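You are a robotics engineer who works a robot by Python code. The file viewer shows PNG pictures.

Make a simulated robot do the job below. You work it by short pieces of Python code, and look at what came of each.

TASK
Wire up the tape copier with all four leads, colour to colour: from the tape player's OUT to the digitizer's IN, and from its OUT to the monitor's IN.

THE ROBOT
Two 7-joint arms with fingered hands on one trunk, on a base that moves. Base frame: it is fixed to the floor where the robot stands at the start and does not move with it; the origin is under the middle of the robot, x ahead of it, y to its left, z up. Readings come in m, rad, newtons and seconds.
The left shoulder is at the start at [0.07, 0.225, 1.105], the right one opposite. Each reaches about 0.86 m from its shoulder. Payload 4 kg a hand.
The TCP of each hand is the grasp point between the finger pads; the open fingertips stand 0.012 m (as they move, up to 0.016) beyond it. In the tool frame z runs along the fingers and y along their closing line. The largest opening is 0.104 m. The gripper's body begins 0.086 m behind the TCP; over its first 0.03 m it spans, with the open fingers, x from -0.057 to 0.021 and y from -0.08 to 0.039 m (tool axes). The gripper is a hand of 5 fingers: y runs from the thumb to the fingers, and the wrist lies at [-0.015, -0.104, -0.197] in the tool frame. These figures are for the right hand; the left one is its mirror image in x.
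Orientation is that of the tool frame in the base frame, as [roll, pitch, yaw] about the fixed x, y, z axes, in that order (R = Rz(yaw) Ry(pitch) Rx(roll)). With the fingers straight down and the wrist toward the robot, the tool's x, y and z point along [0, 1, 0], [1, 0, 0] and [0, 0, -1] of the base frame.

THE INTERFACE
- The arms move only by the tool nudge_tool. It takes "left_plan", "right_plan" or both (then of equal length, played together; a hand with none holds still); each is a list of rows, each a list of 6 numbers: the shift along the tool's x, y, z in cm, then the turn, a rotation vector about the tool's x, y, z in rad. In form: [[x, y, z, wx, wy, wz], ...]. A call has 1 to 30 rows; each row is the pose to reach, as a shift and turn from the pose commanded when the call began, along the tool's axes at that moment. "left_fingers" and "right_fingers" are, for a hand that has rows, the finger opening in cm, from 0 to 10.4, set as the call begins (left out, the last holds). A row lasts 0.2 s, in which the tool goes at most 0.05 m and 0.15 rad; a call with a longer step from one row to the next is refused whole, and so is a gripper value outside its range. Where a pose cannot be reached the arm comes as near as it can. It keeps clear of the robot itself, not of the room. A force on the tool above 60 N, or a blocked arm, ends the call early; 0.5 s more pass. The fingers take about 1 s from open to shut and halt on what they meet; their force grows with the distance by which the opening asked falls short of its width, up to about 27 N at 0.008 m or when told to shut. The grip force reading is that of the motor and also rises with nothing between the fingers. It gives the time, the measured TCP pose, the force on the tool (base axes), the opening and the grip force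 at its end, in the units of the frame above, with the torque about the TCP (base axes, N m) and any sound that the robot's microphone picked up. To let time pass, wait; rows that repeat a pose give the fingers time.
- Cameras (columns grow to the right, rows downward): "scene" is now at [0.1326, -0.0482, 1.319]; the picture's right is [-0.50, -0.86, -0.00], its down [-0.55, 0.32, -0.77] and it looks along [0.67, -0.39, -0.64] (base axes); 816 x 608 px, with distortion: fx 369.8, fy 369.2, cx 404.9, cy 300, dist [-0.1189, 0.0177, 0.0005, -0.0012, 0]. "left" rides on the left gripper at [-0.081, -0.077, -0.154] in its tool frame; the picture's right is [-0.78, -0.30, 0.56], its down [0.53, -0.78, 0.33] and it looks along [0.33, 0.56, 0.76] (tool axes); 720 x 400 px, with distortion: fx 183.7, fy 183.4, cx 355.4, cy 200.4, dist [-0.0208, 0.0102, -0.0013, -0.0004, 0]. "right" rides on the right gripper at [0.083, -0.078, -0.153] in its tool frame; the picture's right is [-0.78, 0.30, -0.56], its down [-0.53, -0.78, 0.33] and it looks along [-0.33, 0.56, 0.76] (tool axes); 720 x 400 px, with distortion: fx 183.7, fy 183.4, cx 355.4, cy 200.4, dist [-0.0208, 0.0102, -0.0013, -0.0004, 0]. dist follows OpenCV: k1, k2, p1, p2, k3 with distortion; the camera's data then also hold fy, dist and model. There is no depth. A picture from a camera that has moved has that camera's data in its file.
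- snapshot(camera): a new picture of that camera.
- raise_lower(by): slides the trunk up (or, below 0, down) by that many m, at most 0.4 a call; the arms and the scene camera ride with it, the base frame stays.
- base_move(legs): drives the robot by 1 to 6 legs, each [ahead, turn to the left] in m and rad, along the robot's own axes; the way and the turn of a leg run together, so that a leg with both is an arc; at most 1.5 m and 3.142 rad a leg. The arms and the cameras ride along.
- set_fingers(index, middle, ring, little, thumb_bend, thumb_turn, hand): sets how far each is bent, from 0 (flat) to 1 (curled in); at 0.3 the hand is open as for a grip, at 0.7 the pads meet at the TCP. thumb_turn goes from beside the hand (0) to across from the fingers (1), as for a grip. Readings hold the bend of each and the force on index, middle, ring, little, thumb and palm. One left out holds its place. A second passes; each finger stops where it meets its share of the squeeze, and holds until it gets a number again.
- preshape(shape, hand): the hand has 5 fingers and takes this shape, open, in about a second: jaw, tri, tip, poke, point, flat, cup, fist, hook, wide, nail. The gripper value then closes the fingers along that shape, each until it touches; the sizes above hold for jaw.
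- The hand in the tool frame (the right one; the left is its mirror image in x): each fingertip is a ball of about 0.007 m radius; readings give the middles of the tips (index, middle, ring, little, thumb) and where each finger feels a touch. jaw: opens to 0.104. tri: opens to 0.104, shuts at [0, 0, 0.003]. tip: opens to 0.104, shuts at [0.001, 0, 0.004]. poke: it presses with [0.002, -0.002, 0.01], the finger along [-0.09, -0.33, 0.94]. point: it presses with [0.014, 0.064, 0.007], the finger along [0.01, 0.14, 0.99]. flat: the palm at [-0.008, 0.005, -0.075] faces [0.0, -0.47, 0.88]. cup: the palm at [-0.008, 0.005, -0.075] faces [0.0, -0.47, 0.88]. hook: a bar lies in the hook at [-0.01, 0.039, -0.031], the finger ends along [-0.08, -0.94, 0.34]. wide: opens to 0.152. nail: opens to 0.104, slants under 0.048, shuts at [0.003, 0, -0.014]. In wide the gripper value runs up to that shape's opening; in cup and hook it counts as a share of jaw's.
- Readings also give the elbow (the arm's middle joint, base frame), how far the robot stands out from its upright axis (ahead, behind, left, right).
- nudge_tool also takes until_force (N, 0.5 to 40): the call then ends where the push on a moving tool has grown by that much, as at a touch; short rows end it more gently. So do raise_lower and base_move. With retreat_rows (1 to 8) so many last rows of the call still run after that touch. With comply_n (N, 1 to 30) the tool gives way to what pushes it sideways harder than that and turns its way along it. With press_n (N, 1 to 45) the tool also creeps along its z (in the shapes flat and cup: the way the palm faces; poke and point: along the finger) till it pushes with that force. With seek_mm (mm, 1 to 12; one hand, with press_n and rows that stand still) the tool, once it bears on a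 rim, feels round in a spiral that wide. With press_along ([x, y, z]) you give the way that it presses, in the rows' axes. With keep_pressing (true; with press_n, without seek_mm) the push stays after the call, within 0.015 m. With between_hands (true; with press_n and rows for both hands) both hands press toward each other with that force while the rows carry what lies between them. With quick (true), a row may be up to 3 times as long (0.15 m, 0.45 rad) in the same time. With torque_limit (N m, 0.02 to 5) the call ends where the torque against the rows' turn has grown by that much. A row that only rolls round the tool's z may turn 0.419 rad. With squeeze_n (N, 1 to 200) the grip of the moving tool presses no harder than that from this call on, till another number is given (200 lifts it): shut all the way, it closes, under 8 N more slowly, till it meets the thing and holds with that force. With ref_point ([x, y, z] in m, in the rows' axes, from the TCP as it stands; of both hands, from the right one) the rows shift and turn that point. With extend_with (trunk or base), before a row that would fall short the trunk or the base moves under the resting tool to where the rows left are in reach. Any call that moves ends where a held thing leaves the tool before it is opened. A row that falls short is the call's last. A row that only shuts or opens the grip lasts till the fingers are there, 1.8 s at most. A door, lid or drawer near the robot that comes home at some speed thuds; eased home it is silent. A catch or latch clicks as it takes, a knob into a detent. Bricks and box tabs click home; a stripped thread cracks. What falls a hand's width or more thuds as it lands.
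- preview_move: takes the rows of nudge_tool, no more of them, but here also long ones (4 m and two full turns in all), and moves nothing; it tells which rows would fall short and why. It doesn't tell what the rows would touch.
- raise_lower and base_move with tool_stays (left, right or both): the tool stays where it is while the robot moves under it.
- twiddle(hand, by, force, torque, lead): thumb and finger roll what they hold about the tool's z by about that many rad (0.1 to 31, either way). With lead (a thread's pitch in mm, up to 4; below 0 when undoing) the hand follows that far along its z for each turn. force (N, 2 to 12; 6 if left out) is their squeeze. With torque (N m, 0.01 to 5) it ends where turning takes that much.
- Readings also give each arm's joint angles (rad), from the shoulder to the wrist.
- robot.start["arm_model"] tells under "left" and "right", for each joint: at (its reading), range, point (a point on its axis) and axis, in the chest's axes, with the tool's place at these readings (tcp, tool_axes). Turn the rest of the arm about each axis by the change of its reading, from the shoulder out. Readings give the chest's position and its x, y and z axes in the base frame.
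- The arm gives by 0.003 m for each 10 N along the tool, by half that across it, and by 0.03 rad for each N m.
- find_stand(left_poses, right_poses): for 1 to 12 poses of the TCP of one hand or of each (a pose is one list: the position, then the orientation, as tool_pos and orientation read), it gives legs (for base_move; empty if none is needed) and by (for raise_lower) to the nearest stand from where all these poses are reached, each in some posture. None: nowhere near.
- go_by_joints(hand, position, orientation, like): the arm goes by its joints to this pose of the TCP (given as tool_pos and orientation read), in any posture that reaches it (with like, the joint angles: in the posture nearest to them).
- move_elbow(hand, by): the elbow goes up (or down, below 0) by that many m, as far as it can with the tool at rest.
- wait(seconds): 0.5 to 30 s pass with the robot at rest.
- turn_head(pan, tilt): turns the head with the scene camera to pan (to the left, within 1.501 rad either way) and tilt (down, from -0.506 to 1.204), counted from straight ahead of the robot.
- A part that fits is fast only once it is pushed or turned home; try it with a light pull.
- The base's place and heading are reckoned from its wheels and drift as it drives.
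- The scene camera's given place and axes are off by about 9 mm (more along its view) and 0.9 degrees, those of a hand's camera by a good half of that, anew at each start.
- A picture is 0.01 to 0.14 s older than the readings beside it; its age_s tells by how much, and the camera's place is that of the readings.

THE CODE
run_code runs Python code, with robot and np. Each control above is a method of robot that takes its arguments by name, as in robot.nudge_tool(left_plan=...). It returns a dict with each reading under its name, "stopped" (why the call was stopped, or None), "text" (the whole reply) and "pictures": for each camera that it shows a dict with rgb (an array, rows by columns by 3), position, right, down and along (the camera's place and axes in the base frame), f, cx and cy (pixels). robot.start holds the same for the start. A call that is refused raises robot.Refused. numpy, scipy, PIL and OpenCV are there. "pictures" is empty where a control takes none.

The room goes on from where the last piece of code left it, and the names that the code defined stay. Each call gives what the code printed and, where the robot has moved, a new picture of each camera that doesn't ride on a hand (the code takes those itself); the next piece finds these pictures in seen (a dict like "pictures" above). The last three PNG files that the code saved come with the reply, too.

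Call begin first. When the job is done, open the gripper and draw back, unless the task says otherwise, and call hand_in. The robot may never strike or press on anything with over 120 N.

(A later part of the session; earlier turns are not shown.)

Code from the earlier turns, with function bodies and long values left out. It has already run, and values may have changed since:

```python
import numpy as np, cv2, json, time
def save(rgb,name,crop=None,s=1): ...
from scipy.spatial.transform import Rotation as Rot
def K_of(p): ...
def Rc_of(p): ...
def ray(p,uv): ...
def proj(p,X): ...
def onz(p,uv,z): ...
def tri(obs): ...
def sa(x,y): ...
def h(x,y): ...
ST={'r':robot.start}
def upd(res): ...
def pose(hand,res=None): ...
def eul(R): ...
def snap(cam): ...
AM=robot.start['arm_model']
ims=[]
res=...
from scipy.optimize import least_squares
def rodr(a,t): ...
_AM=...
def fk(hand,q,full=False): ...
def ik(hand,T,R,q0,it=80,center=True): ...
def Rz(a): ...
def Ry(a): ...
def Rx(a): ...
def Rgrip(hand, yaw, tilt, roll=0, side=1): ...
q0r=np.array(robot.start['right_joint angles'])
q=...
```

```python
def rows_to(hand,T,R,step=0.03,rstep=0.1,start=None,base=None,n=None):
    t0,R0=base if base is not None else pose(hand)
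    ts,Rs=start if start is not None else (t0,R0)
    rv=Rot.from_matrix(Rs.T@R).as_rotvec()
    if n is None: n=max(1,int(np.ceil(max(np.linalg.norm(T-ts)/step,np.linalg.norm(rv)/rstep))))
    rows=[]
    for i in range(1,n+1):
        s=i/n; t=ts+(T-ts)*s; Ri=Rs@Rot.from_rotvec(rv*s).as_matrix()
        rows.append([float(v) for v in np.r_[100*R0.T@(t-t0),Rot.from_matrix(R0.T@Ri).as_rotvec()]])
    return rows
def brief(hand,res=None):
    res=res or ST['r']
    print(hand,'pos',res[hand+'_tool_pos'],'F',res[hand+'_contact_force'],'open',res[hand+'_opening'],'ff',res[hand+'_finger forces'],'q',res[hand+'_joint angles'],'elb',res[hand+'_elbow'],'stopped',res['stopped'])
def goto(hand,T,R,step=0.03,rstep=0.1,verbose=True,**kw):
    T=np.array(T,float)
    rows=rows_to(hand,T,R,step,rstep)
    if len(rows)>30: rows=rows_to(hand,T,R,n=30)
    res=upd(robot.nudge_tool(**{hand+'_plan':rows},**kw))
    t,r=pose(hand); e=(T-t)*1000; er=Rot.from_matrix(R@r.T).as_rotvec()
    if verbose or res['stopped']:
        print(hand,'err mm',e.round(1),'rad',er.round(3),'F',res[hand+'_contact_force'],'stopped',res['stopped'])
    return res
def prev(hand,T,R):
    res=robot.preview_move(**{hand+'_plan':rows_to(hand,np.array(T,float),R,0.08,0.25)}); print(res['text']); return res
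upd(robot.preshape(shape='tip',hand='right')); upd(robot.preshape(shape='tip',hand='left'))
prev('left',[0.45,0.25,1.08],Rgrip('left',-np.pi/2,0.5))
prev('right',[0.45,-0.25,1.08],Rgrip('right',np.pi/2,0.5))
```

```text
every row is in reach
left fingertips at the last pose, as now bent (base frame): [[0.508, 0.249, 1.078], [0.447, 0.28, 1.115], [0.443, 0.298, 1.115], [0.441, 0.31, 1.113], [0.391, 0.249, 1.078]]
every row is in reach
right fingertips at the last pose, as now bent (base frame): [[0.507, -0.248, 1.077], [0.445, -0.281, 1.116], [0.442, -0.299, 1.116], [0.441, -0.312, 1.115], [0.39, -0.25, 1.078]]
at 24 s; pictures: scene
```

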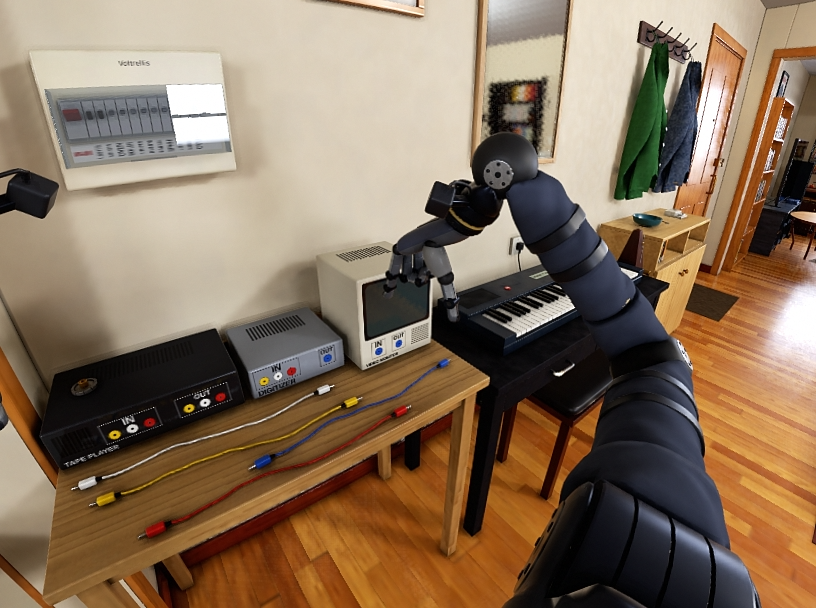

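```python
upd(robot.nudge_tool(left_plan=[[0]*6]*3,right_plan=[[0]*6]*3,left_fingers=3.2,right_fingers=3.2))
goto('left',[0.45,0.25,1.05],Rgrip('left',-np.pi/2,0.5)); brief('left')
goto('right',[0.45,-0.25,1.05],Rgrip('right',np.pi/2,0.5)); brief('right')
res=upd(robot.base_move(legs=[[0,-0.766],[0.223,0],[0,0.466]]))
print(res['stopped'],res['robot x, y, heading'],res['stands out'])
res=upd(robot.turn_head(pan=0,tilt=0.75))
print(res['text'])
```

```text
left err mm [-1.  -0.2 -1.3] rad [0.    0.002 0.002] F [1.0, -0.2, -1.0] stopped None
left pos [0.451, 0.2502, 1.0513] F [1.0, -0.2, -1.0] open 0.0322 ff [0.0, 0.1, 0.1, 0.1, 0.0, 0.0] q [1.121, 1.414, -0.684, 2.204, 1.604, -1.189, 0.972] elb [0.1343, 0.5495, 1.0946] stopped None
right err mm [0.5 2.  3.8] rad [-0.003  0.001 -0.003] F [1.0, -0.1, 0.0] stopped None
right pos [0.4495, -0.252, 1.0462] F [1.0, -0.1, 0.0] open 0.0307 ff [0.1, 0.0, 0.0, 0.0, 0.1, 0.1] q [-0.133, 1.785, 0.4, 2.206, 1.773, -0.864, 0.916] elb [0.0987, -0.5452, 1.183] stopped None
None [0.1665, -0.1527, -0.293] [0.499, 0.27, 0.621, 0.621]
clock: 39.3
left_tool_pos: [0.6666, -0.0412, 1.0497]
left_orientation: [3.14, 0.499, 1.278]
left_contact_force: [0.0, 0.2, 1.0]
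left_torque: [0.03, 0.01, 0.03]
left_opening: 0.0322
left_finger_force: 0.1
left_shape: tip
left_bend: [0.58, 0.93, 0.95, 0.96, 0.58, 1.0]
left_finger forces: [0.0, 0.0, 0.0, 0.0, 0.1, 0.0]
left_fingertips: [[-0.0001, 0.0232, 0.0046], [0.0085, -0.0046, -0.0476], [0.0245, -0.0076, -0.0549], [0.0373, -0.0079, -0.0618], [0.0, -0.0243, 0.0025]]
left_joint angles: [1.122, 1.408, -0.682, 2.203, 1.604, -1.194, 0.972]
left_elbow: [0.4504, 0.3359, 1.0913]
right_tool_pos: [0.5214, -0.5226, 1.048]
right_orientation: [3.141, -0.5, 1.286]
right_contact_force: [0.7, -0.6, -0.4]
right_torque: [0.01, -0.01, 0.02]
right_opening: 0.0307
right_finger_force: 0.1
right_shape: tip
right_bend: [0.57, 0.93, 0.95, 0.96, 0.58, 1.0]
right_finger forces: [0.0, 0.0, 0.0, 0.0, 0.0, 0.0]
right_fingertips: [[0.0003, 0.0238, 0.0044], [-0.0081, -0.0036, -0.0468], [-0.0248, -0.0069, -0.0553], [-0.0375, -0.0081, -0.0622], [0.0001, -0.0241, 0.003]]
right_joint angles: [-0.131, 1.787, 0.4, 2.208, 1.772, -0.864, 0.916]
right_elbow: [0.103, -0.7031, 1.1822]
trunk travel left (down, up): [-0.602, 0.338]
robot x, y, heading: [0.1665, -0.1527, -0.293]
stands out: [0.499, 0.27, 0.622, 0.621]
chest position: [0.1626, -0.1514, 1.1058]
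chest axes: [[0.9581, -0.2864, -0.0001], [0.2864, 0.9581, 0.0], [0.0001, 0.0, 1.0]]
head pan, tilt: [0.002, 0.75]
at 39 s; pictures: scene
```

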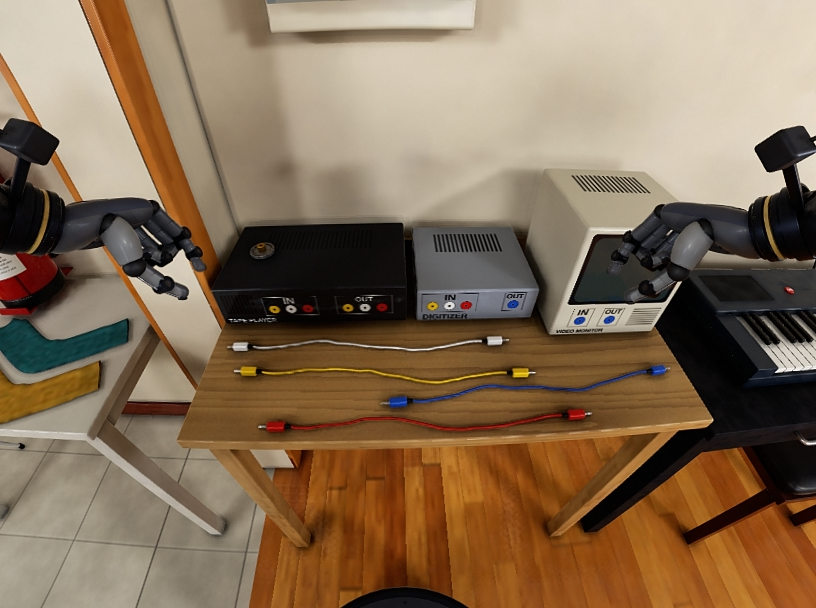

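```python
TW={'yaw':-0.30,'o':np.zeros(3)}
def B(u,v,z): return Rz(TW['yaw'])@np.array([u,v,z])+TW['o']
def W(X): return (np.array(X)-TW['o'])@Rz(TW['yaw'])
def RG(hand,yaw,tilt,roll=0): return Rz(TW['yaw'])@Rgrip(hand,yaw,tilt,roll)
VIEWS=[]
def view(cam):
    p=snap(cam); p['cam']=cam; p['tool']=pose(cam) if cam!='scene' else None; p['head']=ST['r']['head pan, tilt']; p['stand']=ST.get('stand',1)
    VIEWS.append(p); return p
s=view('scene')
for nm,uv,z in [('monBL',(548,334),0.787),('monBR',(652,330),0.787),('dgBL',(416,320),0.787),('dgBR',(531,318),0.787),('tpBL',(225,325),.787),('tpBR',(406,319),.787),('tFL',(178,440),.787),('tFR',(712,420),.787)]:
    print(nm,W(onz(s,uv,z)))
print(W(pose('right')[0]),W(pose('left')[0]))
goto('right',B(0.66,-0.25,0.92),RG('right',1.2,0.6)); brief('right'); a=view('right')
goto('right',B(0.68,-0.25,0.88),RG('right',0.5,0.7)); brief('right'); b=view('right')
goto('right',B(0.70,-0.25,0.87),RG('right',0.0,0.7)); brief('right'); c=view('right')
for n,p in zip('abc',(a,b,c)): save(p['rgb'],n+'.png',s=2)
```

```text
monBL [ 0.8162 -0.3679  0.787 ]
monBR [ 0.8261 -0.5933  0.787 ]
dgBL [ 0.8521 -0.1115  0.787 ]
dgBR [ 0.8595 -0.3442  0.787 ]
tpBL [0.8326 0.2709 0.787 ]
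tpBR [ 0.8547 -0.0916  0.787 ]
tFL [0.586  0.2607 0.787 ]
tFR [ 0.6197 -0.609   0.787 ]
[ 0.6526 -0.3452  1.048 ] [0.649  0.1576 1.0497]
right err mm [-2.2 -1.3 -0.1] rad [ 0.001 -0.002 -0.003] F [0.0, -0.3, 0.8] stopped None
right pos [0.5588, -0.4326, 0.9201] F [0.0, -0.3, 0.8] open 0.0307 ff [0.1, 0.0, 0.1, 0.0, 0.0, 0.0] q [-0.892, 2.142, 0.661, 2.471, 0.56, -0.888, 2.468] elb [0.2396, -0.6947, 1.215] stopped None
right err mm [  5.9  -1.9 -15.3] rad [ 0.017 -0.032 -0.253] F [0.8, 1.1, 0.1] stopped None
right pos [0.5698, -0.4379, 0.8953] F [0.8, 1.1, 0.1] open 0.0307 ff [0.0, 0.0, 0.1, 0.0, 0.0, 0.1] q [-1.161, 2.381, 0.829, 2.478, 0.518, -1.419, 3.012] elb [0.3249, -0.6618, 1.1904] stopped None
right err mm [ 25.8  -6.2 -25.4] rad [ 0.008 -0.035 -0.746] F [0.3, -1.2, -0.8] stopped None
right pos [0.5691, -0.4395, 0.8954] F [0.3, -1.2, -0.8] open 0.0307 ff [0.0, 0.0, 0.0, 0.0, 0.0, 0.1] q [-1.161, 2.382, 0.833, 2.478, 0.527, -1.426, 3.016] elb [0.3249, -0.6618, 1.1904] stopped None
at 43 s; pictures: scene, a.png, b.png, c.png
```

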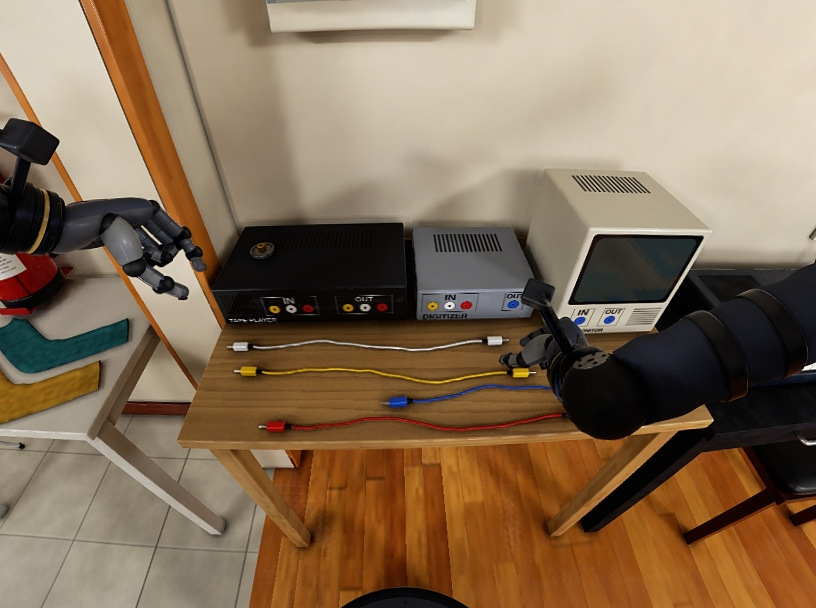

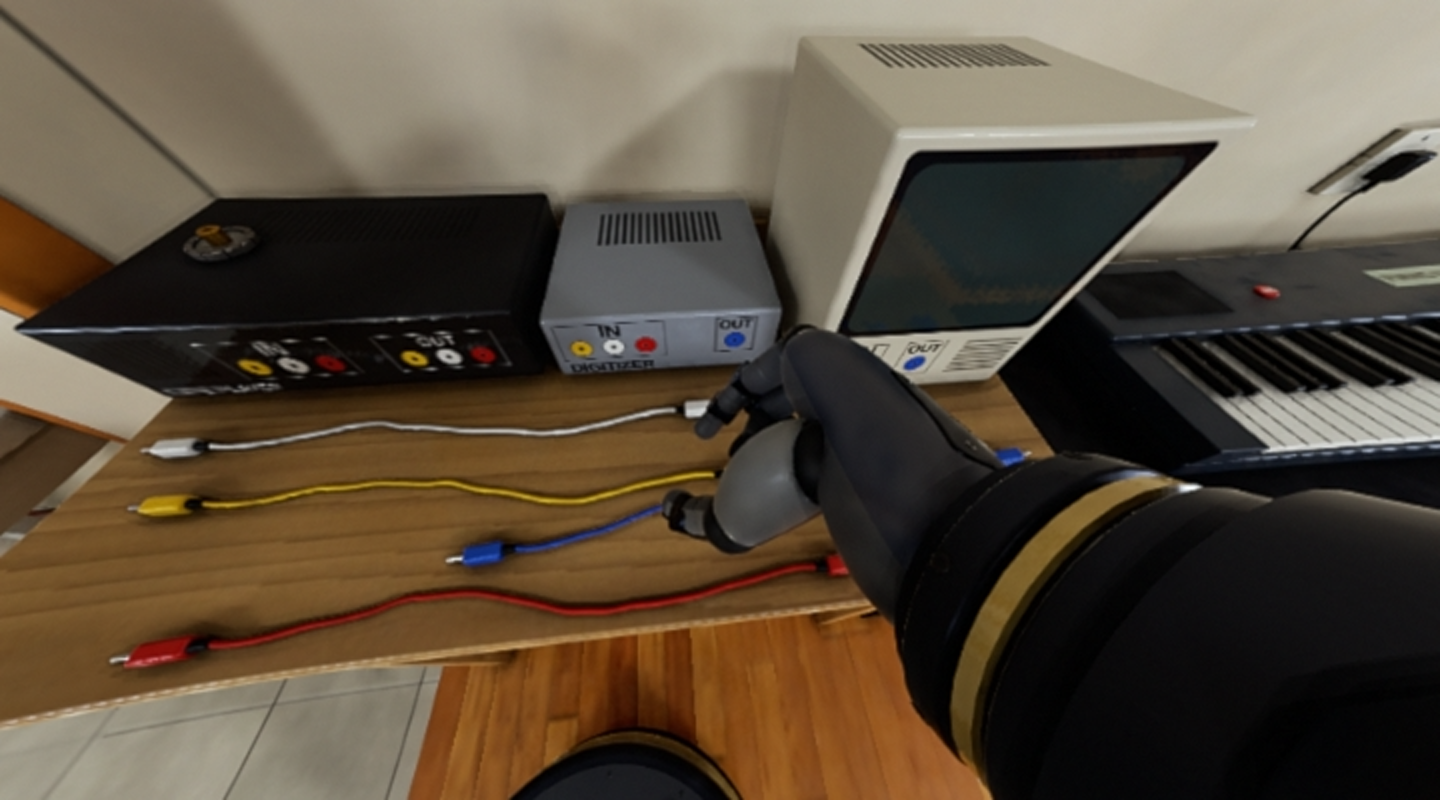

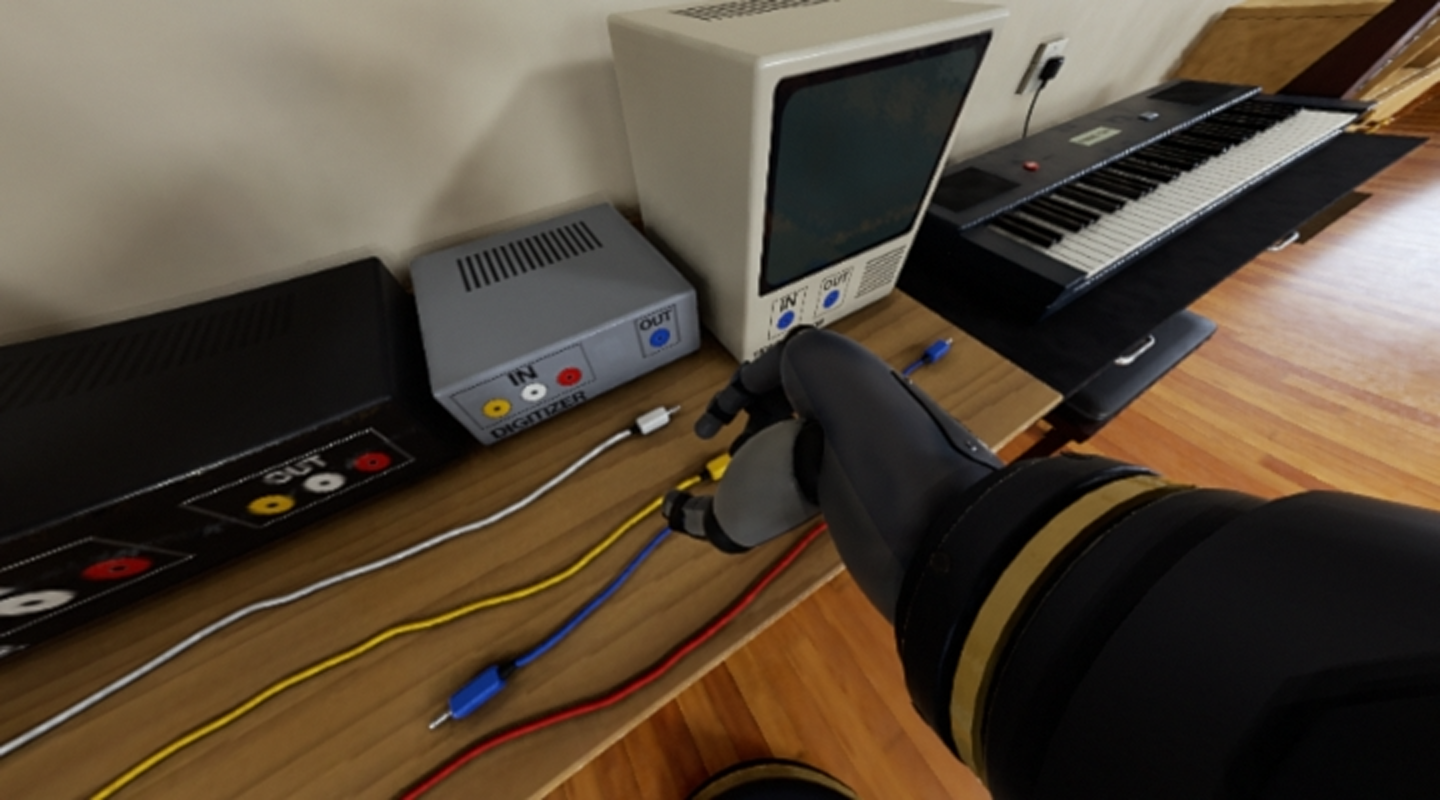

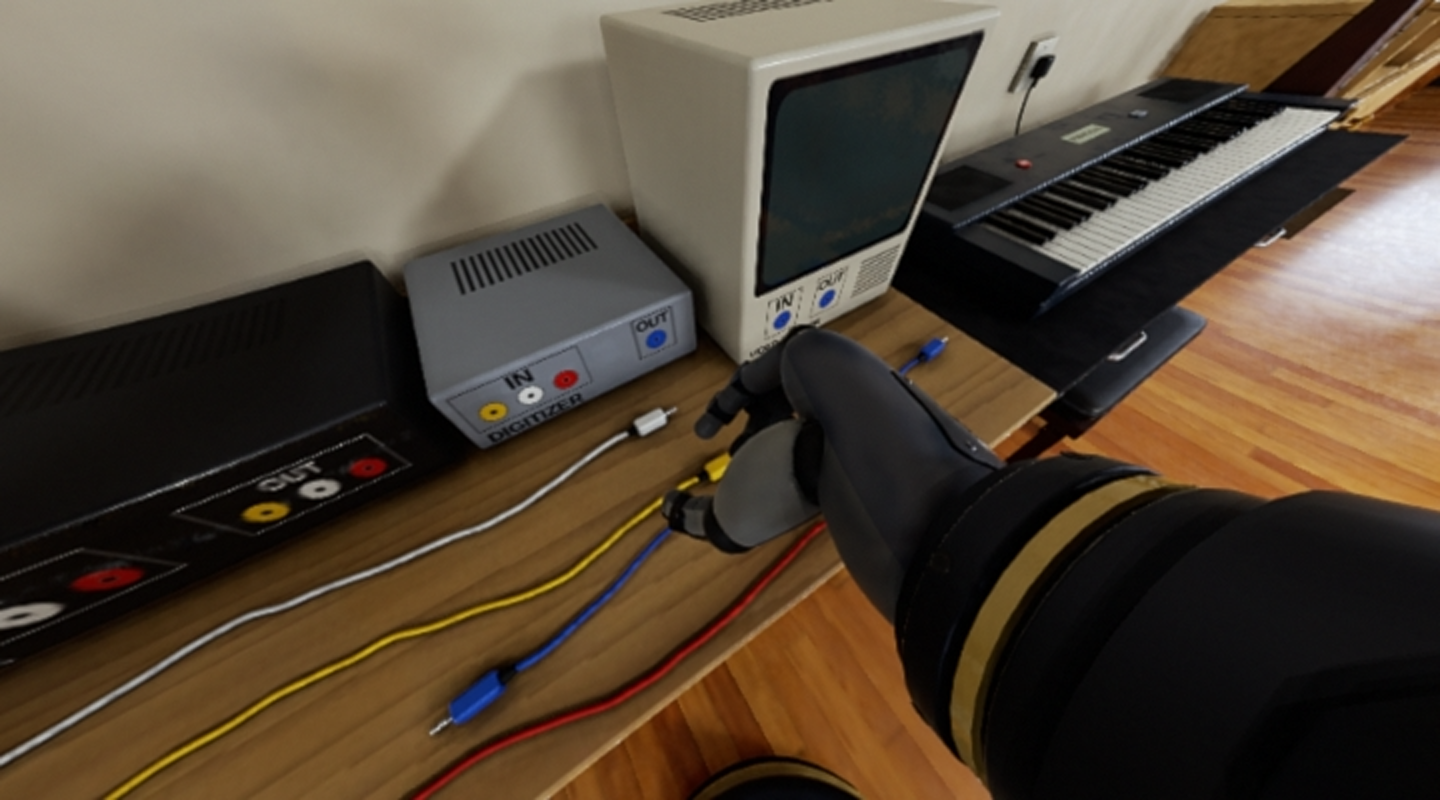

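```python
for (u,v,z,yaw,tilt,roll) in [(0.68,-0.22,0.90,1.4,0.6,0),(0.73,-0.16,0.87,1.57,0.9,0),(0.72,-0.12,0.90,1.57,0.5,0.3),(0.68,-0.2,0.93,2.0,0.8,0.0),(0.70,-0.30,0.90,1.57,0.3,0),(0.68,-0.45,0.90,1.4,0.7,0),(0.66,-0.48,0.93,0.8,0.8,0)]:
    goto('right',B(u,v,z),RG('right',yaw,tilt,roll)); robot.wait(seconds=0.5); upd(robot.wait(seconds=0.5)); view('right')
goto('right',B(0.6,-0.45,1.0),RG('right',1.57,0.6)); brief('right')
for (u,v,z,yaw,tilt,roll) in [(0.68,0.1,0.92,-1.2,0.6,0),(0.68,0.08,0.90,-0.8,0.7,0),(0.70,0.0,0.90,-1.4,0.6,0),(0.73,-0.08,0.87,-1.57,0.9,0),(0.72,-0.12,0.90,-1.57,0.5,-0.3),(0.68,-0.05,0.93,-2.0,0.8,0.0),(0.70,0.1,0.90,-1.57,0.3,0)]:
    goto('left',B(u,v,z),RG('left',yaw,tilt,roll)); upd(robot.wait(seconds=0.6)); view('left')
goto('left',B(0.6,0.25,1.0),RG('left',-1.57,0.6)); brief('left')
for pan,tilt in [(0,0.75),(0.5,0.6),(-0.5,0.6),(0,0.35),(0,1.1),(0,0.75)]:
    upd(robot.turn_head(pan=pan,tilt=tilt)); upd(robot.wait(seconds=0.5)); view('scene')
def sheet(ps,name,cols=2):
    ims=[p['rgb'] for p in ps]
    while len(ims)%cols: ims.append(ims[0]*0)
    save(np.vstack([np.hstack(ims[i:i+cols]) for i in range(0,len(ims),cols)]),name)
sheet(VIEWS[4:11],'a.png'); sheet(VIEWS[11:18],'b.png')
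```

```text
right err mm [-0.8  0.6 -0.3] rad [ 0.007  0.002 -0.001] F [-0.2, 0.1, -0.2] stopped None
right err mm [14.4  8.7 -6.4] rad [ 0.054 -0.03   0.031] F [-0.1, -0.3, 0.7] stopped None
right err mm [1.2 1.  0.9] rad [-0.003  0.017  0.003] F [0.5, -0.5, 0.2] stopped None
right err mm [ 0.9 -1.  -0.2] rad [-0.001 -0.004  0.001] F [-0.6, 0.8, -0.1] stopped None
right err mm [ -1.2 -19.8  -7.1] rad [-0.115  0.014 -0.097] F [-0.3, 0.0, -0.6] stopped None
right err mm [-2.6  1.1  0.7] rad [ 0.    -0.002 -0.001] F [0.0, 0.2, -0.9] stopped None
right err mm [ 1.8 -1.4  0. ] rad [-0.002  0.003 -0.002] F [-0.3, 0.0, -0.4] stopped None
right err mm [ 0.8  0.2 -0.4] rad [ 0.005 -0.001  0.006] F [0.0, 0.1, -0.6] stopped None
right pos [0.4394, -0.6074, 1.0004] F [0.0, 0.1, -0.6] open 0.0307 ff [0.0, 0.1, 0.0, 0.0, 0.0, 0.0] q [0.756, 2.033, -0.838, 2.155, 2.356, -0.628, 0.136] elb [0.0004, -0.6563, 1.2098] stopped None
left err mm [1.  1.1 0.9] rad [-0.002 -0.001 -0.   ] F [-0.1, 0.3, -0.2] stopped None
left err mm [ 0.2  0.9 -0.7] rad [ 0.002  0.001 -0.004] F [1.0, -0.2, -0.7] stopped None
left err mm [-0.6 -1.7 -0.2] rad [ 0.002  0.001 -0.   ] F [0.6, -1.1, 0.1] stopped None
left err mm [ 2.6 -0.6 -0.3] rad [-0.002  0.     0.004] F [0.3, 0.2, 0.1] stopped None
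left err mm [-3.   1.  -0.4] rad [-0.003 -0.005 -0.003] F [0.0, 1.1, 0.2] stopped None
left err mm [0.3 0.9 0.2] rad [ 0.007  0.01  -0.002] F [0.1, 0.5, -0.5] stopped None
left err mm [ 1.8 -3.6 -0.2] rad [-0.009 -0.004  0.001] F [0.3, -0.6, 0.4] stopped None
left err mm [-0.  -0.1  2.1] rad [0.004 0.004 0.001] F [-0.2, -0.5, -0.5] stopped None
left pos [0.6471, 0.0616, 0.9979] F [-0.2, -0.5, -0.5] open 0.0322 ff [0.0, 0.0, 0.0, 0.1, 0.1, 0.1] q [1.03, 1.902, -0.99, 2.162, 2.136, -0.742, 0.323] elb [0.3116, 0.3692, 1.1582] stopped None
at 92 s; pictures: scene, a.png, b.png
```

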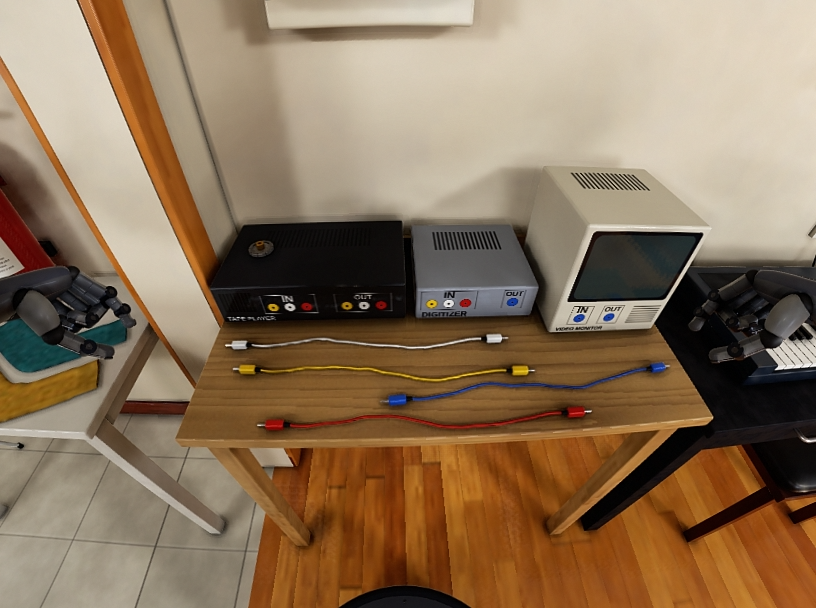

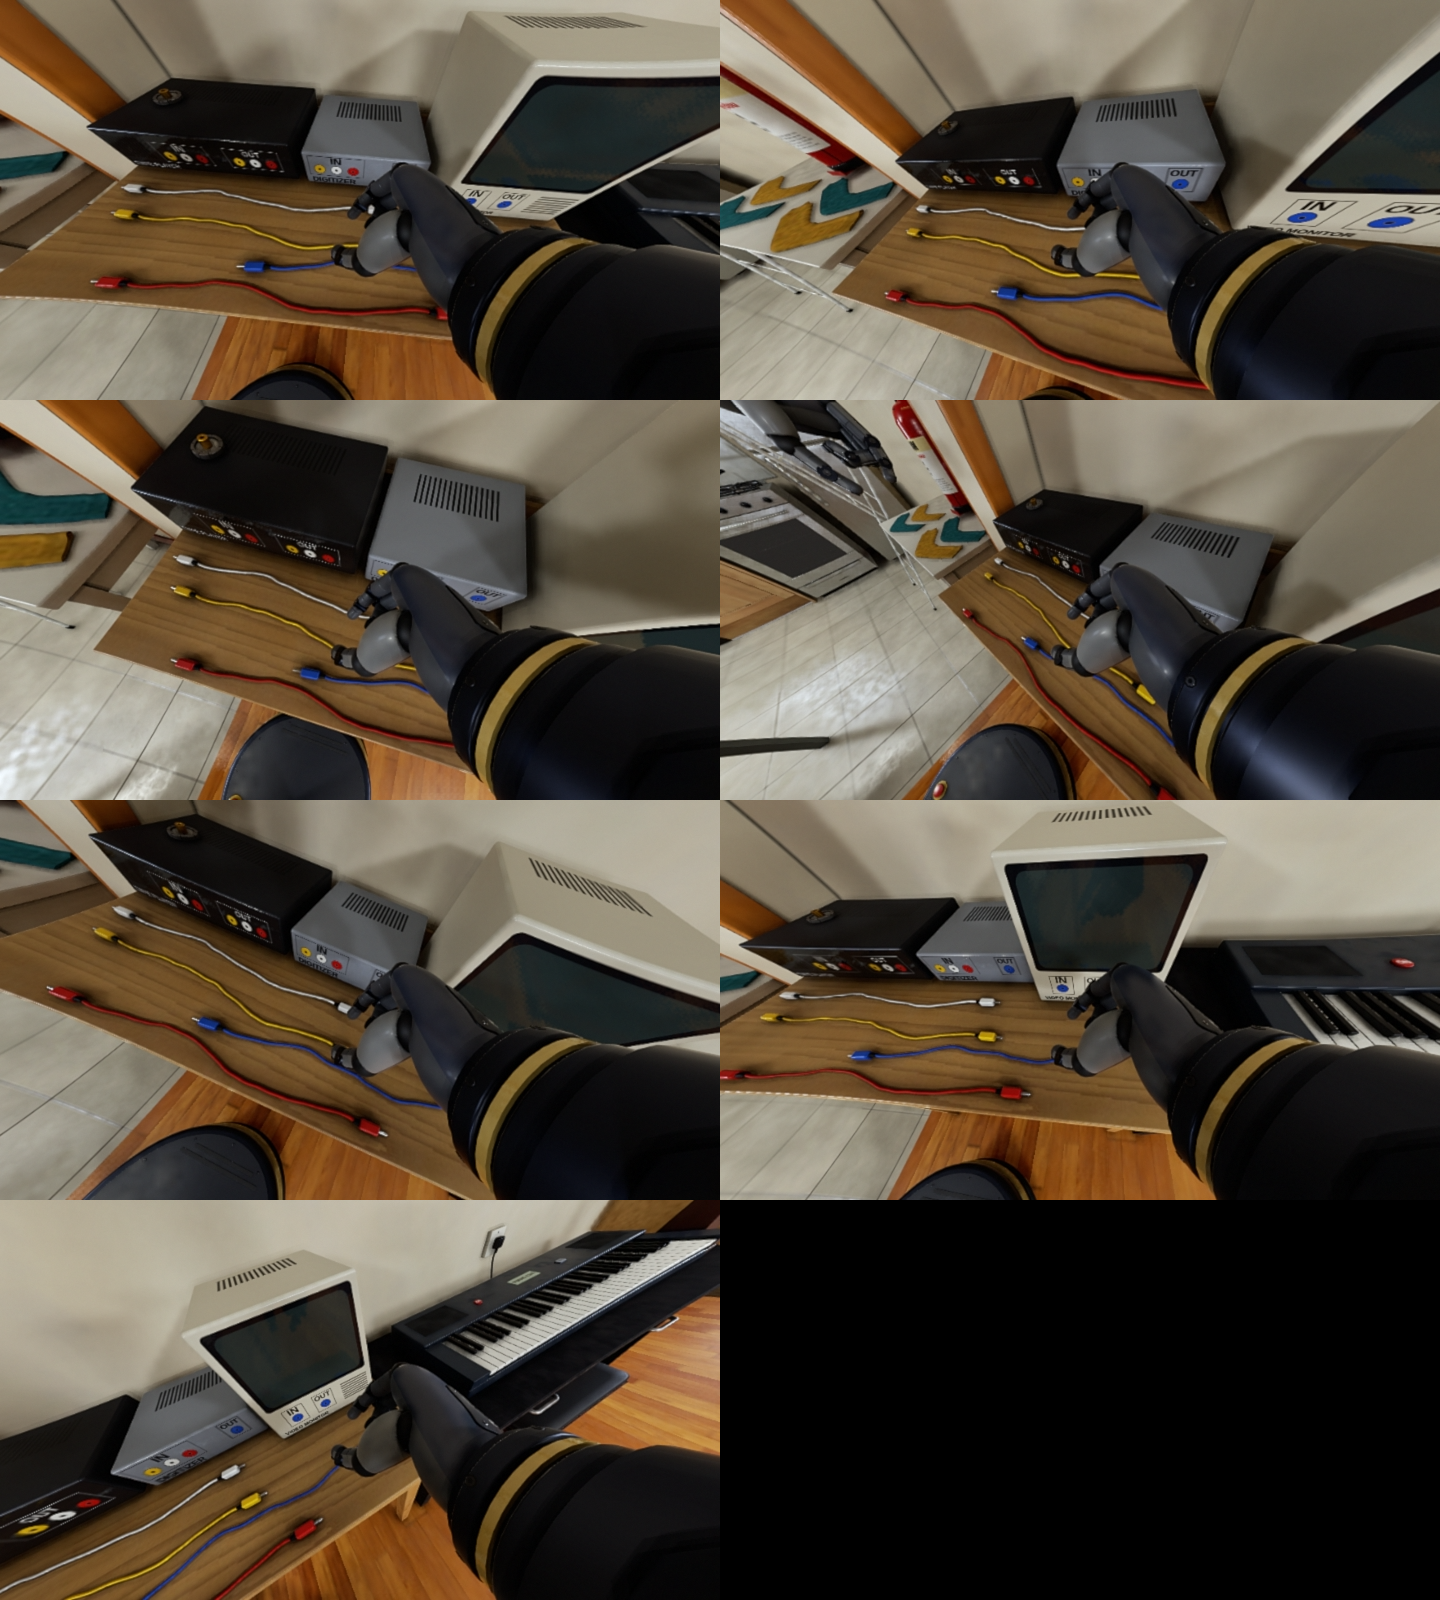

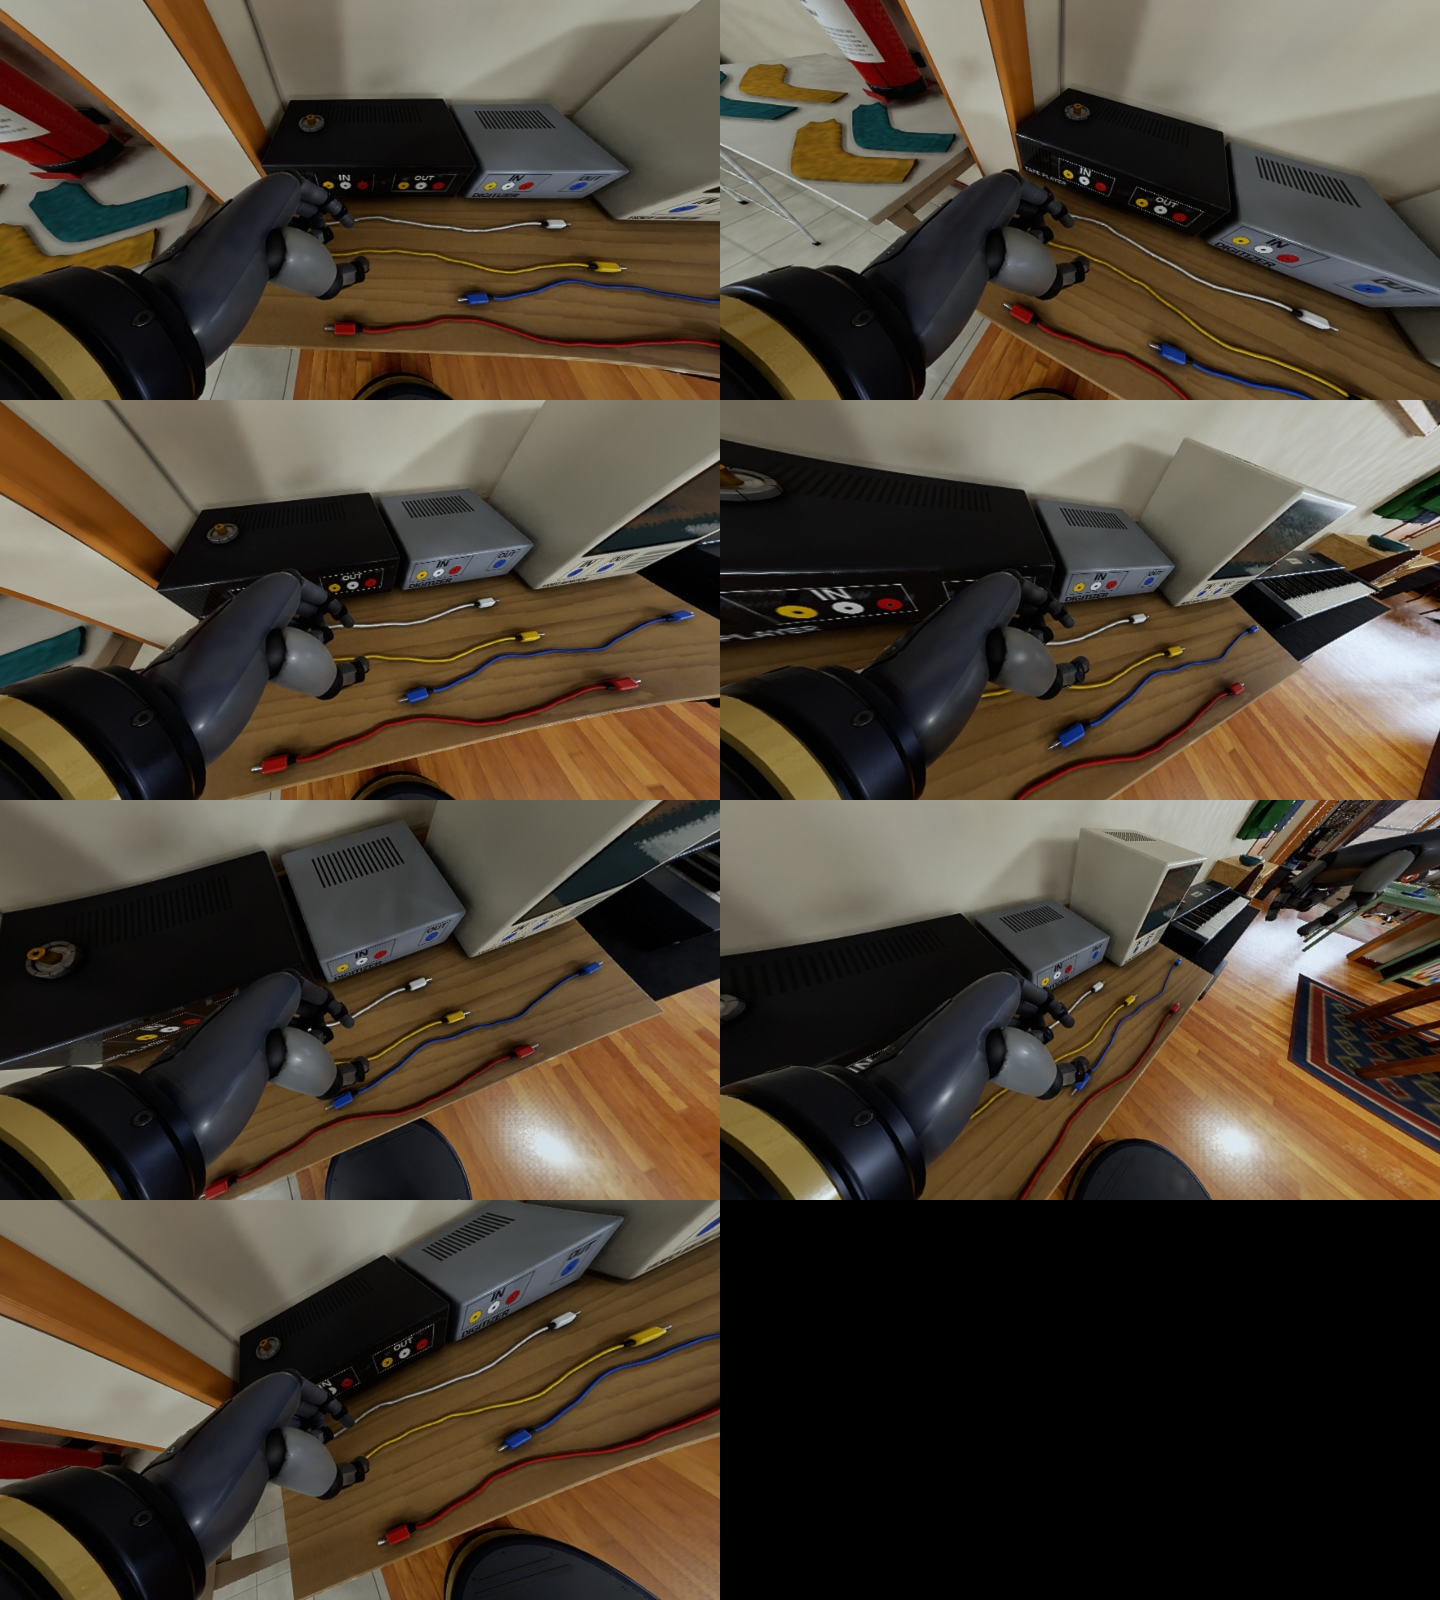

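```python
from scipy import ndimage as ndi
def score(rgb,c):
    f=rgb.astype(float); R,G,Bl=f[...,0],f[...,1],f[...,2]
    if c=='r': return R-1.6*np.maximum(G,Bl)
    if c=='y': return np.minimum(R,G*1.25)-2.5*Bl-20
    if c=='b': return Bl-1.4*R
    if c=='w': return np.minimum(np.minimum(R,G),Bl)
def blob(p,X,c,rad,isplug=False):
    uv=proj(p,X); d=np.linalg.norm(X-p['position']); cz=(X-p['position'])@np.array(p['along'])
    H,Wd=p['rgb'].shape[:2]
    if cz<0.05 or not(8<uv[0]<Wd-8 and 8<uv[1]<H-8): return None
    rp=rad*p['f']/cz; w=int(rp*2+10); S=4
    x0=max(int(uv[0])-w,0); y0=max(int(uv[1])-w,0)
    crop=p['rgb'][y0:int(uv[1])+w+1,x0:int(uv[0])+w+1]
    sc=cv2.resize(score(crop,c).astype(np.float32),None,fx=S,fy=S,interpolation=cv2.INTER_CUBIC)
    yy,xx=np.mgrid[:sc.shape[0],:sc.shape[1]]; cx=(uv[0]-x0+.5)*S-.5; cy=(uv[1]-y0+.5)*S-.5
    near=np.hypot(xx-cx,yy-cy)<(rp*0.8+3)*S
    pk=np.percentile(sc[near],97)
    if pk<(110 if c=='w' else 25): return None
    bg=np.median(sc)
    th=(pk+max(bg,0 if c!='w' else bg))/2 if c=='w' else max(pk*0.4,(pk+bg)/2 if not isplug else 0)
    m=ndi.binary_fill_holes(sc>th)
    k=max(1,int(rp*S*(0.3 if not isplug else 0.28)))
    m=cv2.morphologyEx(m.astype(np.uint8),cv2.MORPH_OPEN,cv2.getStructuringElement(cv2.MORPH_ELLIPSE,(2*k+1,2*k+1)))>0
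    lab,n=ndi.label(m)
    if n==0: return None
    cs=np.array(ndi.center_of_mass(m,lab,range(1,n+1)))[:,::-1]
    i=np.argmin(np.hypot(cs[:,0]-cx,cs[:,1]-cy))
    if np.hypot(cs[i,0]-cx,cs[i,1]-cy)>(rp*0.8+5)*S: return None
    area=(lab==i+1).sum()/S/S
    return np.array([(cs[i,0]+.5)/S-.5+x0,(cs[i,1]+.5)/S-.5+y0]),area
s=VIEWS[0]; a=VIEWS[1]; b=VIEWS[2]; 
def h2(x,y): return ((x+.5)/2-.5,(y+.5)/2-.5)
init={'tIy':((274,309),h2(255,368)),'tIw':((291,309),h2(292,366)),'tIr':((308,308),h2(329,363)),
'tOy':((348,307),h2(413,358)),'tOw':((365,307),h2(449,356)),'tOr':((382,307),h2(483,354)),
'dIy':((432,305),h2(582,348)),'dIw':((449,305),h2(614,346)),'dIr':((466,305),h2(646,344)),'dOb':((513,304),h2(735,339)),'mOb':((609,319),h2(914,362)),
'PLw':((240,346),h2(175,448)),'PLy':((247,371),h2(164,506)),'PLb':((398,402),h2(482,554)),'PLr':((275,426),h2(158,653))}
LM={k:tri([(s,v[0]),(a,v[1])])[0] for k,v in init.items()}
LM['mIb']=tri([(s,(580,320)),(b,h2(786,320))])[0]
for k,uv in {'PRw':(494,341),'PRy':(521,372),'PRb':(658,370),'PRr':(576,414)}.items(): LM[k]=onz(s,uv,LM['PLb'][2])
for k in LM: print(k,W(LM[k]))
CAL={c:np.zeros(6) for c in('left','right','scene')}
def cal(p,C=None):
    x=(C or CAL)[p['cam']]; Rc=Rc_of(p); q=dict(p)
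    q['position']=np.array(p['position'])+Rc@x[:3]; R2=Rc@Rot.from_rotvec(x[3:]).as_matrix()
    q['right'],q['down'],q['along']=R2.T
    return q
def detect(views):
    obs=[]
    for i,p in enumerate(views):
        q=cal(p)
        for k,X in LM.items():
            r_=blob(q,X,k[-1],0.012 if k[0]=='P' else 0.009,k[0]=='P')
            if r_ is not None: obs.append((i,k,r_[0],r_[1]))
    return obs
def bundle(views,obs):
    keys=list(LM); cams=list(CAL)
    def unpack(x): return {c:x[6*i:6*i+6] for i,c in enumerate(cams)},{k:x[18+3*i:21+3*i] for i,k in enumerate(keys)}
    by={}
    for i,k,uv,_ in obs: by.setdefault(i,[]).append((k,uv))
    def f(x):
        C,L=unpack(x); r=[]
        for i,lst in by.items():
            e=proj(cal(views[i],C),np.array([L[k] for k,_ in lst])).reshape(-1,2)-np.array([uv for _,uv in lst])
            r.append((e*np.array([0.5 if k[0]=='P' else 1 for k,_ in lst])[:,None]).ravel())
        for c in cams: r.append(C[c]/np.array([.01]*3+[.02]*3)*0.3)
        return np.concatenate(r)
    x0=np.r_[np.concatenate([CAL[c] for c in cams]),np.concatenate([LM[k] for k in keys])]
    so=least_squares(f,x0,loss='cauchy',f_scale=0.5,x_scale=0.01)
    C,L=unpack(so.x); CAL.update(C); LM.update(L)
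    print('n',len(obs),'median res',np.median(np.abs(so.fun)))
for it in range(3):
    obs=detect(VIEWS); bundle(VIEWS,obs)
print(CAL)
for k in LM: print(k,W(LM[k]))
for i,p in enumerate(VIEWS):
    e=np.array([proj(cal(p),LM[k])-uv for j,k,uv,_ in obs if j==i and k[0]!='P'])
    if len(e): print(i,p['cam'],len(e),np.median(e,0).round(2),np.median(np.abs(e-np.median(e,0)),0).round(2))
```

```text
tIy [0.828  0.1562 0.832 ]
tIw [0.8266 0.1226 0.8343]
tIr [0.8273 0.09   0.8364]
tOy [0.8272 0.0147 0.8398]
tOw [ 0.8284 -0.0166  0.8393]
tOr [ 0.8277 -0.048   0.8407]
dIy [ 0.8259 -0.1396  0.8473]
dIw [ 0.8218 -0.1698  0.8522]
dIr [ 0.8165 -0.1993  0.8581]
dOb [ 0.7887 -0.2729  0.8885]
mOb [ 0.8303 -0.4845  0.8066]
PLw [0.767  0.2133 0.7969]
PLy [0.7132 0.183  0.7958]
PLb [ 0.6549 -0.0805  0.8065]
PLr [0.6116 0.1063 0.7987]
mIb [ 0.8535 -0.4453  0.7799]
PRw [ 0.7815 -0.2523  0.8065]
PRy [ 0.7123 -0.2876  0.8065]
PRb [ 0.7121 -0.5399  0.8065]
PRr [ 0.6307 -0.3592  0.8065]
n 312 median res 0.11501399556853187
n 371 median res 0.13516976460500985
n 371 median res 0.13835555261718469
{'left': array([ 0.005 , -0.0034,  0.0073, -0.004 ,  0.0018,  0.0018]), 'right': array([ 0.011 ,  0.0053, -0.0062,  0.0073, -0.0014, -0.005 ]), 'scene': array([ 0.0022,  0.0103,  0.002 , -0.0021, -0.0036, -0.002 ])}
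tIy [0.8262 0.158  0.8231]
tIw [0.8278 0.1262 0.8227]
tIr [0.8293 0.0945 0.8224]
tOy [0.8318 0.0182 0.8237]
tOw [ 0.8329 -0.0138  0.8237]
tOr [ 0.8343 -0.0457  0.8235]
dIy [ 0.8386 -0.1403  0.8236]
dIw [ 0.8402 -0.1724  0.8232]
dIr [ 0.8416 -0.2043  0.8233]
dOb [ 0.8456 -0.2952  0.8234]
mOb [ 0.8052 -0.4725  0.8244]
PLw [0.7608 0.2143 0.7901]
PLy [0.7076 0.1816 0.7885]
PLb [ 0.6541 -0.0805  0.7872]
PLr [0.6057 0.1066 0.7877]
mIb [ 0.8038 -0.4137  0.8229]
PRw [ 0.7846 -0.2562  0.7883]
PRy [ 0.7127 -0.2894  0.7871]
PRb [ 0.7147 -0.5479  0.7878]
PRr [ 0.6306 -0.3644  0.7869]
0 scene 12 [0.04 0.04] [0.05 0.05]
1 right 11 [0.57 0.  ] [0.17 0.07]
2 right 11 [-0.6  -0.13] [0.31 0.14]
3 right 11 [-0.57  0.02] [0.21 0.14]
4 right 11 [ 0.37 -0.35] [0.11 0.12]
5 right 10 [0.89 0.32] [0.6  0.17]
6 right 8 [-0.4   0.23] [0.24 0.16]
7 right 6 [0.74 0.37] [0.16 0.1 ]
8 right 9 [ 0.   -0.09] [0.18 0.04]
9 right 11 [-0.1  -0.19] [0.07 0.06]
10 right 9 [0.08 0.19] [0.2  0.03]
11 left 11 [ 0.03 -0.04] [0.09 0.03]
12 left 10 [-0.06  0.3 ] [0.03 0.24]
13 left 7 [ 0.03 -0.24] [0.11 0.04]
14 left 7 [ 0.02 -0.52] [0.17 0.13]
15 left 7 [0.08 0.34] [0.02 0.06]
16 left 4 [-0.04  0.05] [0.07 0.08]
17 left 9 [ 0.1  -1.48] [0.04 0.22]
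18 scene 12 [-0.  0.] [0.07 0.05]
19 scene 11 [-0.28 -0.11] [0.03 0.05]
20 scene 12 [0.21 0.09] [0.15 0.03]
21 scene 12 [0.02 0.16] [0.11 0.04]
22 scene 12 [ 0.01 -0.02] [0.04 0.06]
23 scene 12 [-0.    0.03] [0.02 0.04]
at 92 s; pictures: none, as the robot has not moved
```

```python
def tips_world(hand,res=None):
    res=res or ST['r']; t,R=pose(hand,res); return t+np.array(res[hand+'_fingertips'])@R.T
def zoom(p,center,half,s,marks=(),circles=(),lines=(),gain=1.0):
    if len(center)==3: center=proj(p,center)
    hx,hy=(half,half) if np.isscalar(half) else half
    x0=int(round(center[0]))-hx; y0=int(round(center[1]))-hy
    pad=cv2.copyMakeBorder(p['rgb'],400,400,400,400,cv2.BORDER_CONSTANT)
    im=pad[y0+400:y0+400+2*hy,x0+400:x0+400+2*hx]
    if gain!=1: im=(255*(im/255.)**(1/gain)).astype(np.uint8)
    im=cv2.resize(im,None,fx=s,fy=s,interpolation=cv2.INTER_CUBIC)
    def P(X): 
        uv=proj(p,X); return tuple(int(round(v*16)) for v in((uv[0]-x0+.5)*s-.5,(uv[1]-y0+.5)*s-.5))
    for X,col in marks: cv2.circle(im,P(X),2*16,col,-1,cv2.LINE_AA,4)
    for X,rad,col in circles: cv2.circle(im,P(X),int(16*s*rad*p['f']/np.linalg.norm(X-p['position'])),col,1,cv2.LINE_AA,4)
    for X,Y,col in lines: cv2.line(im,P(X),P(Y),col,1,cv2.LINE_AA,4)
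    ST['zoom']=(x0,y0,s)
    return im
ims=[]
for hd in('left','right'):
    p=view(hd); tw=tips_world(hd)
    a=zoom(p,pose(hd)[0],40,8,circles=[(tw[i],0.007,(255,0,0)) for i in(0,4)],gain=1.6)
    pc=cal(p); x0,y0,s_=ST['zoom']
    b=zoom(pc,(x0+40,y0+40),40,8,circles=[(tw[i],0.007,(0,255,0)) for i in(0,4)],gain=1.6)
    ims.append(np.hstack([a,b]))
save(np.vstack(ims),'a.png')
s=cal(view('scene'))
save(np.hstack([zoom(s,pose(hd)[0],40,8,circles=[(tips_world(hd)[i],0.007,(0,255,0)) for i in range(5)],gain=1.6) for hd in('left','right')]),'b.png')
```

```text
at 92 s; pictures: a.png, b.png
```

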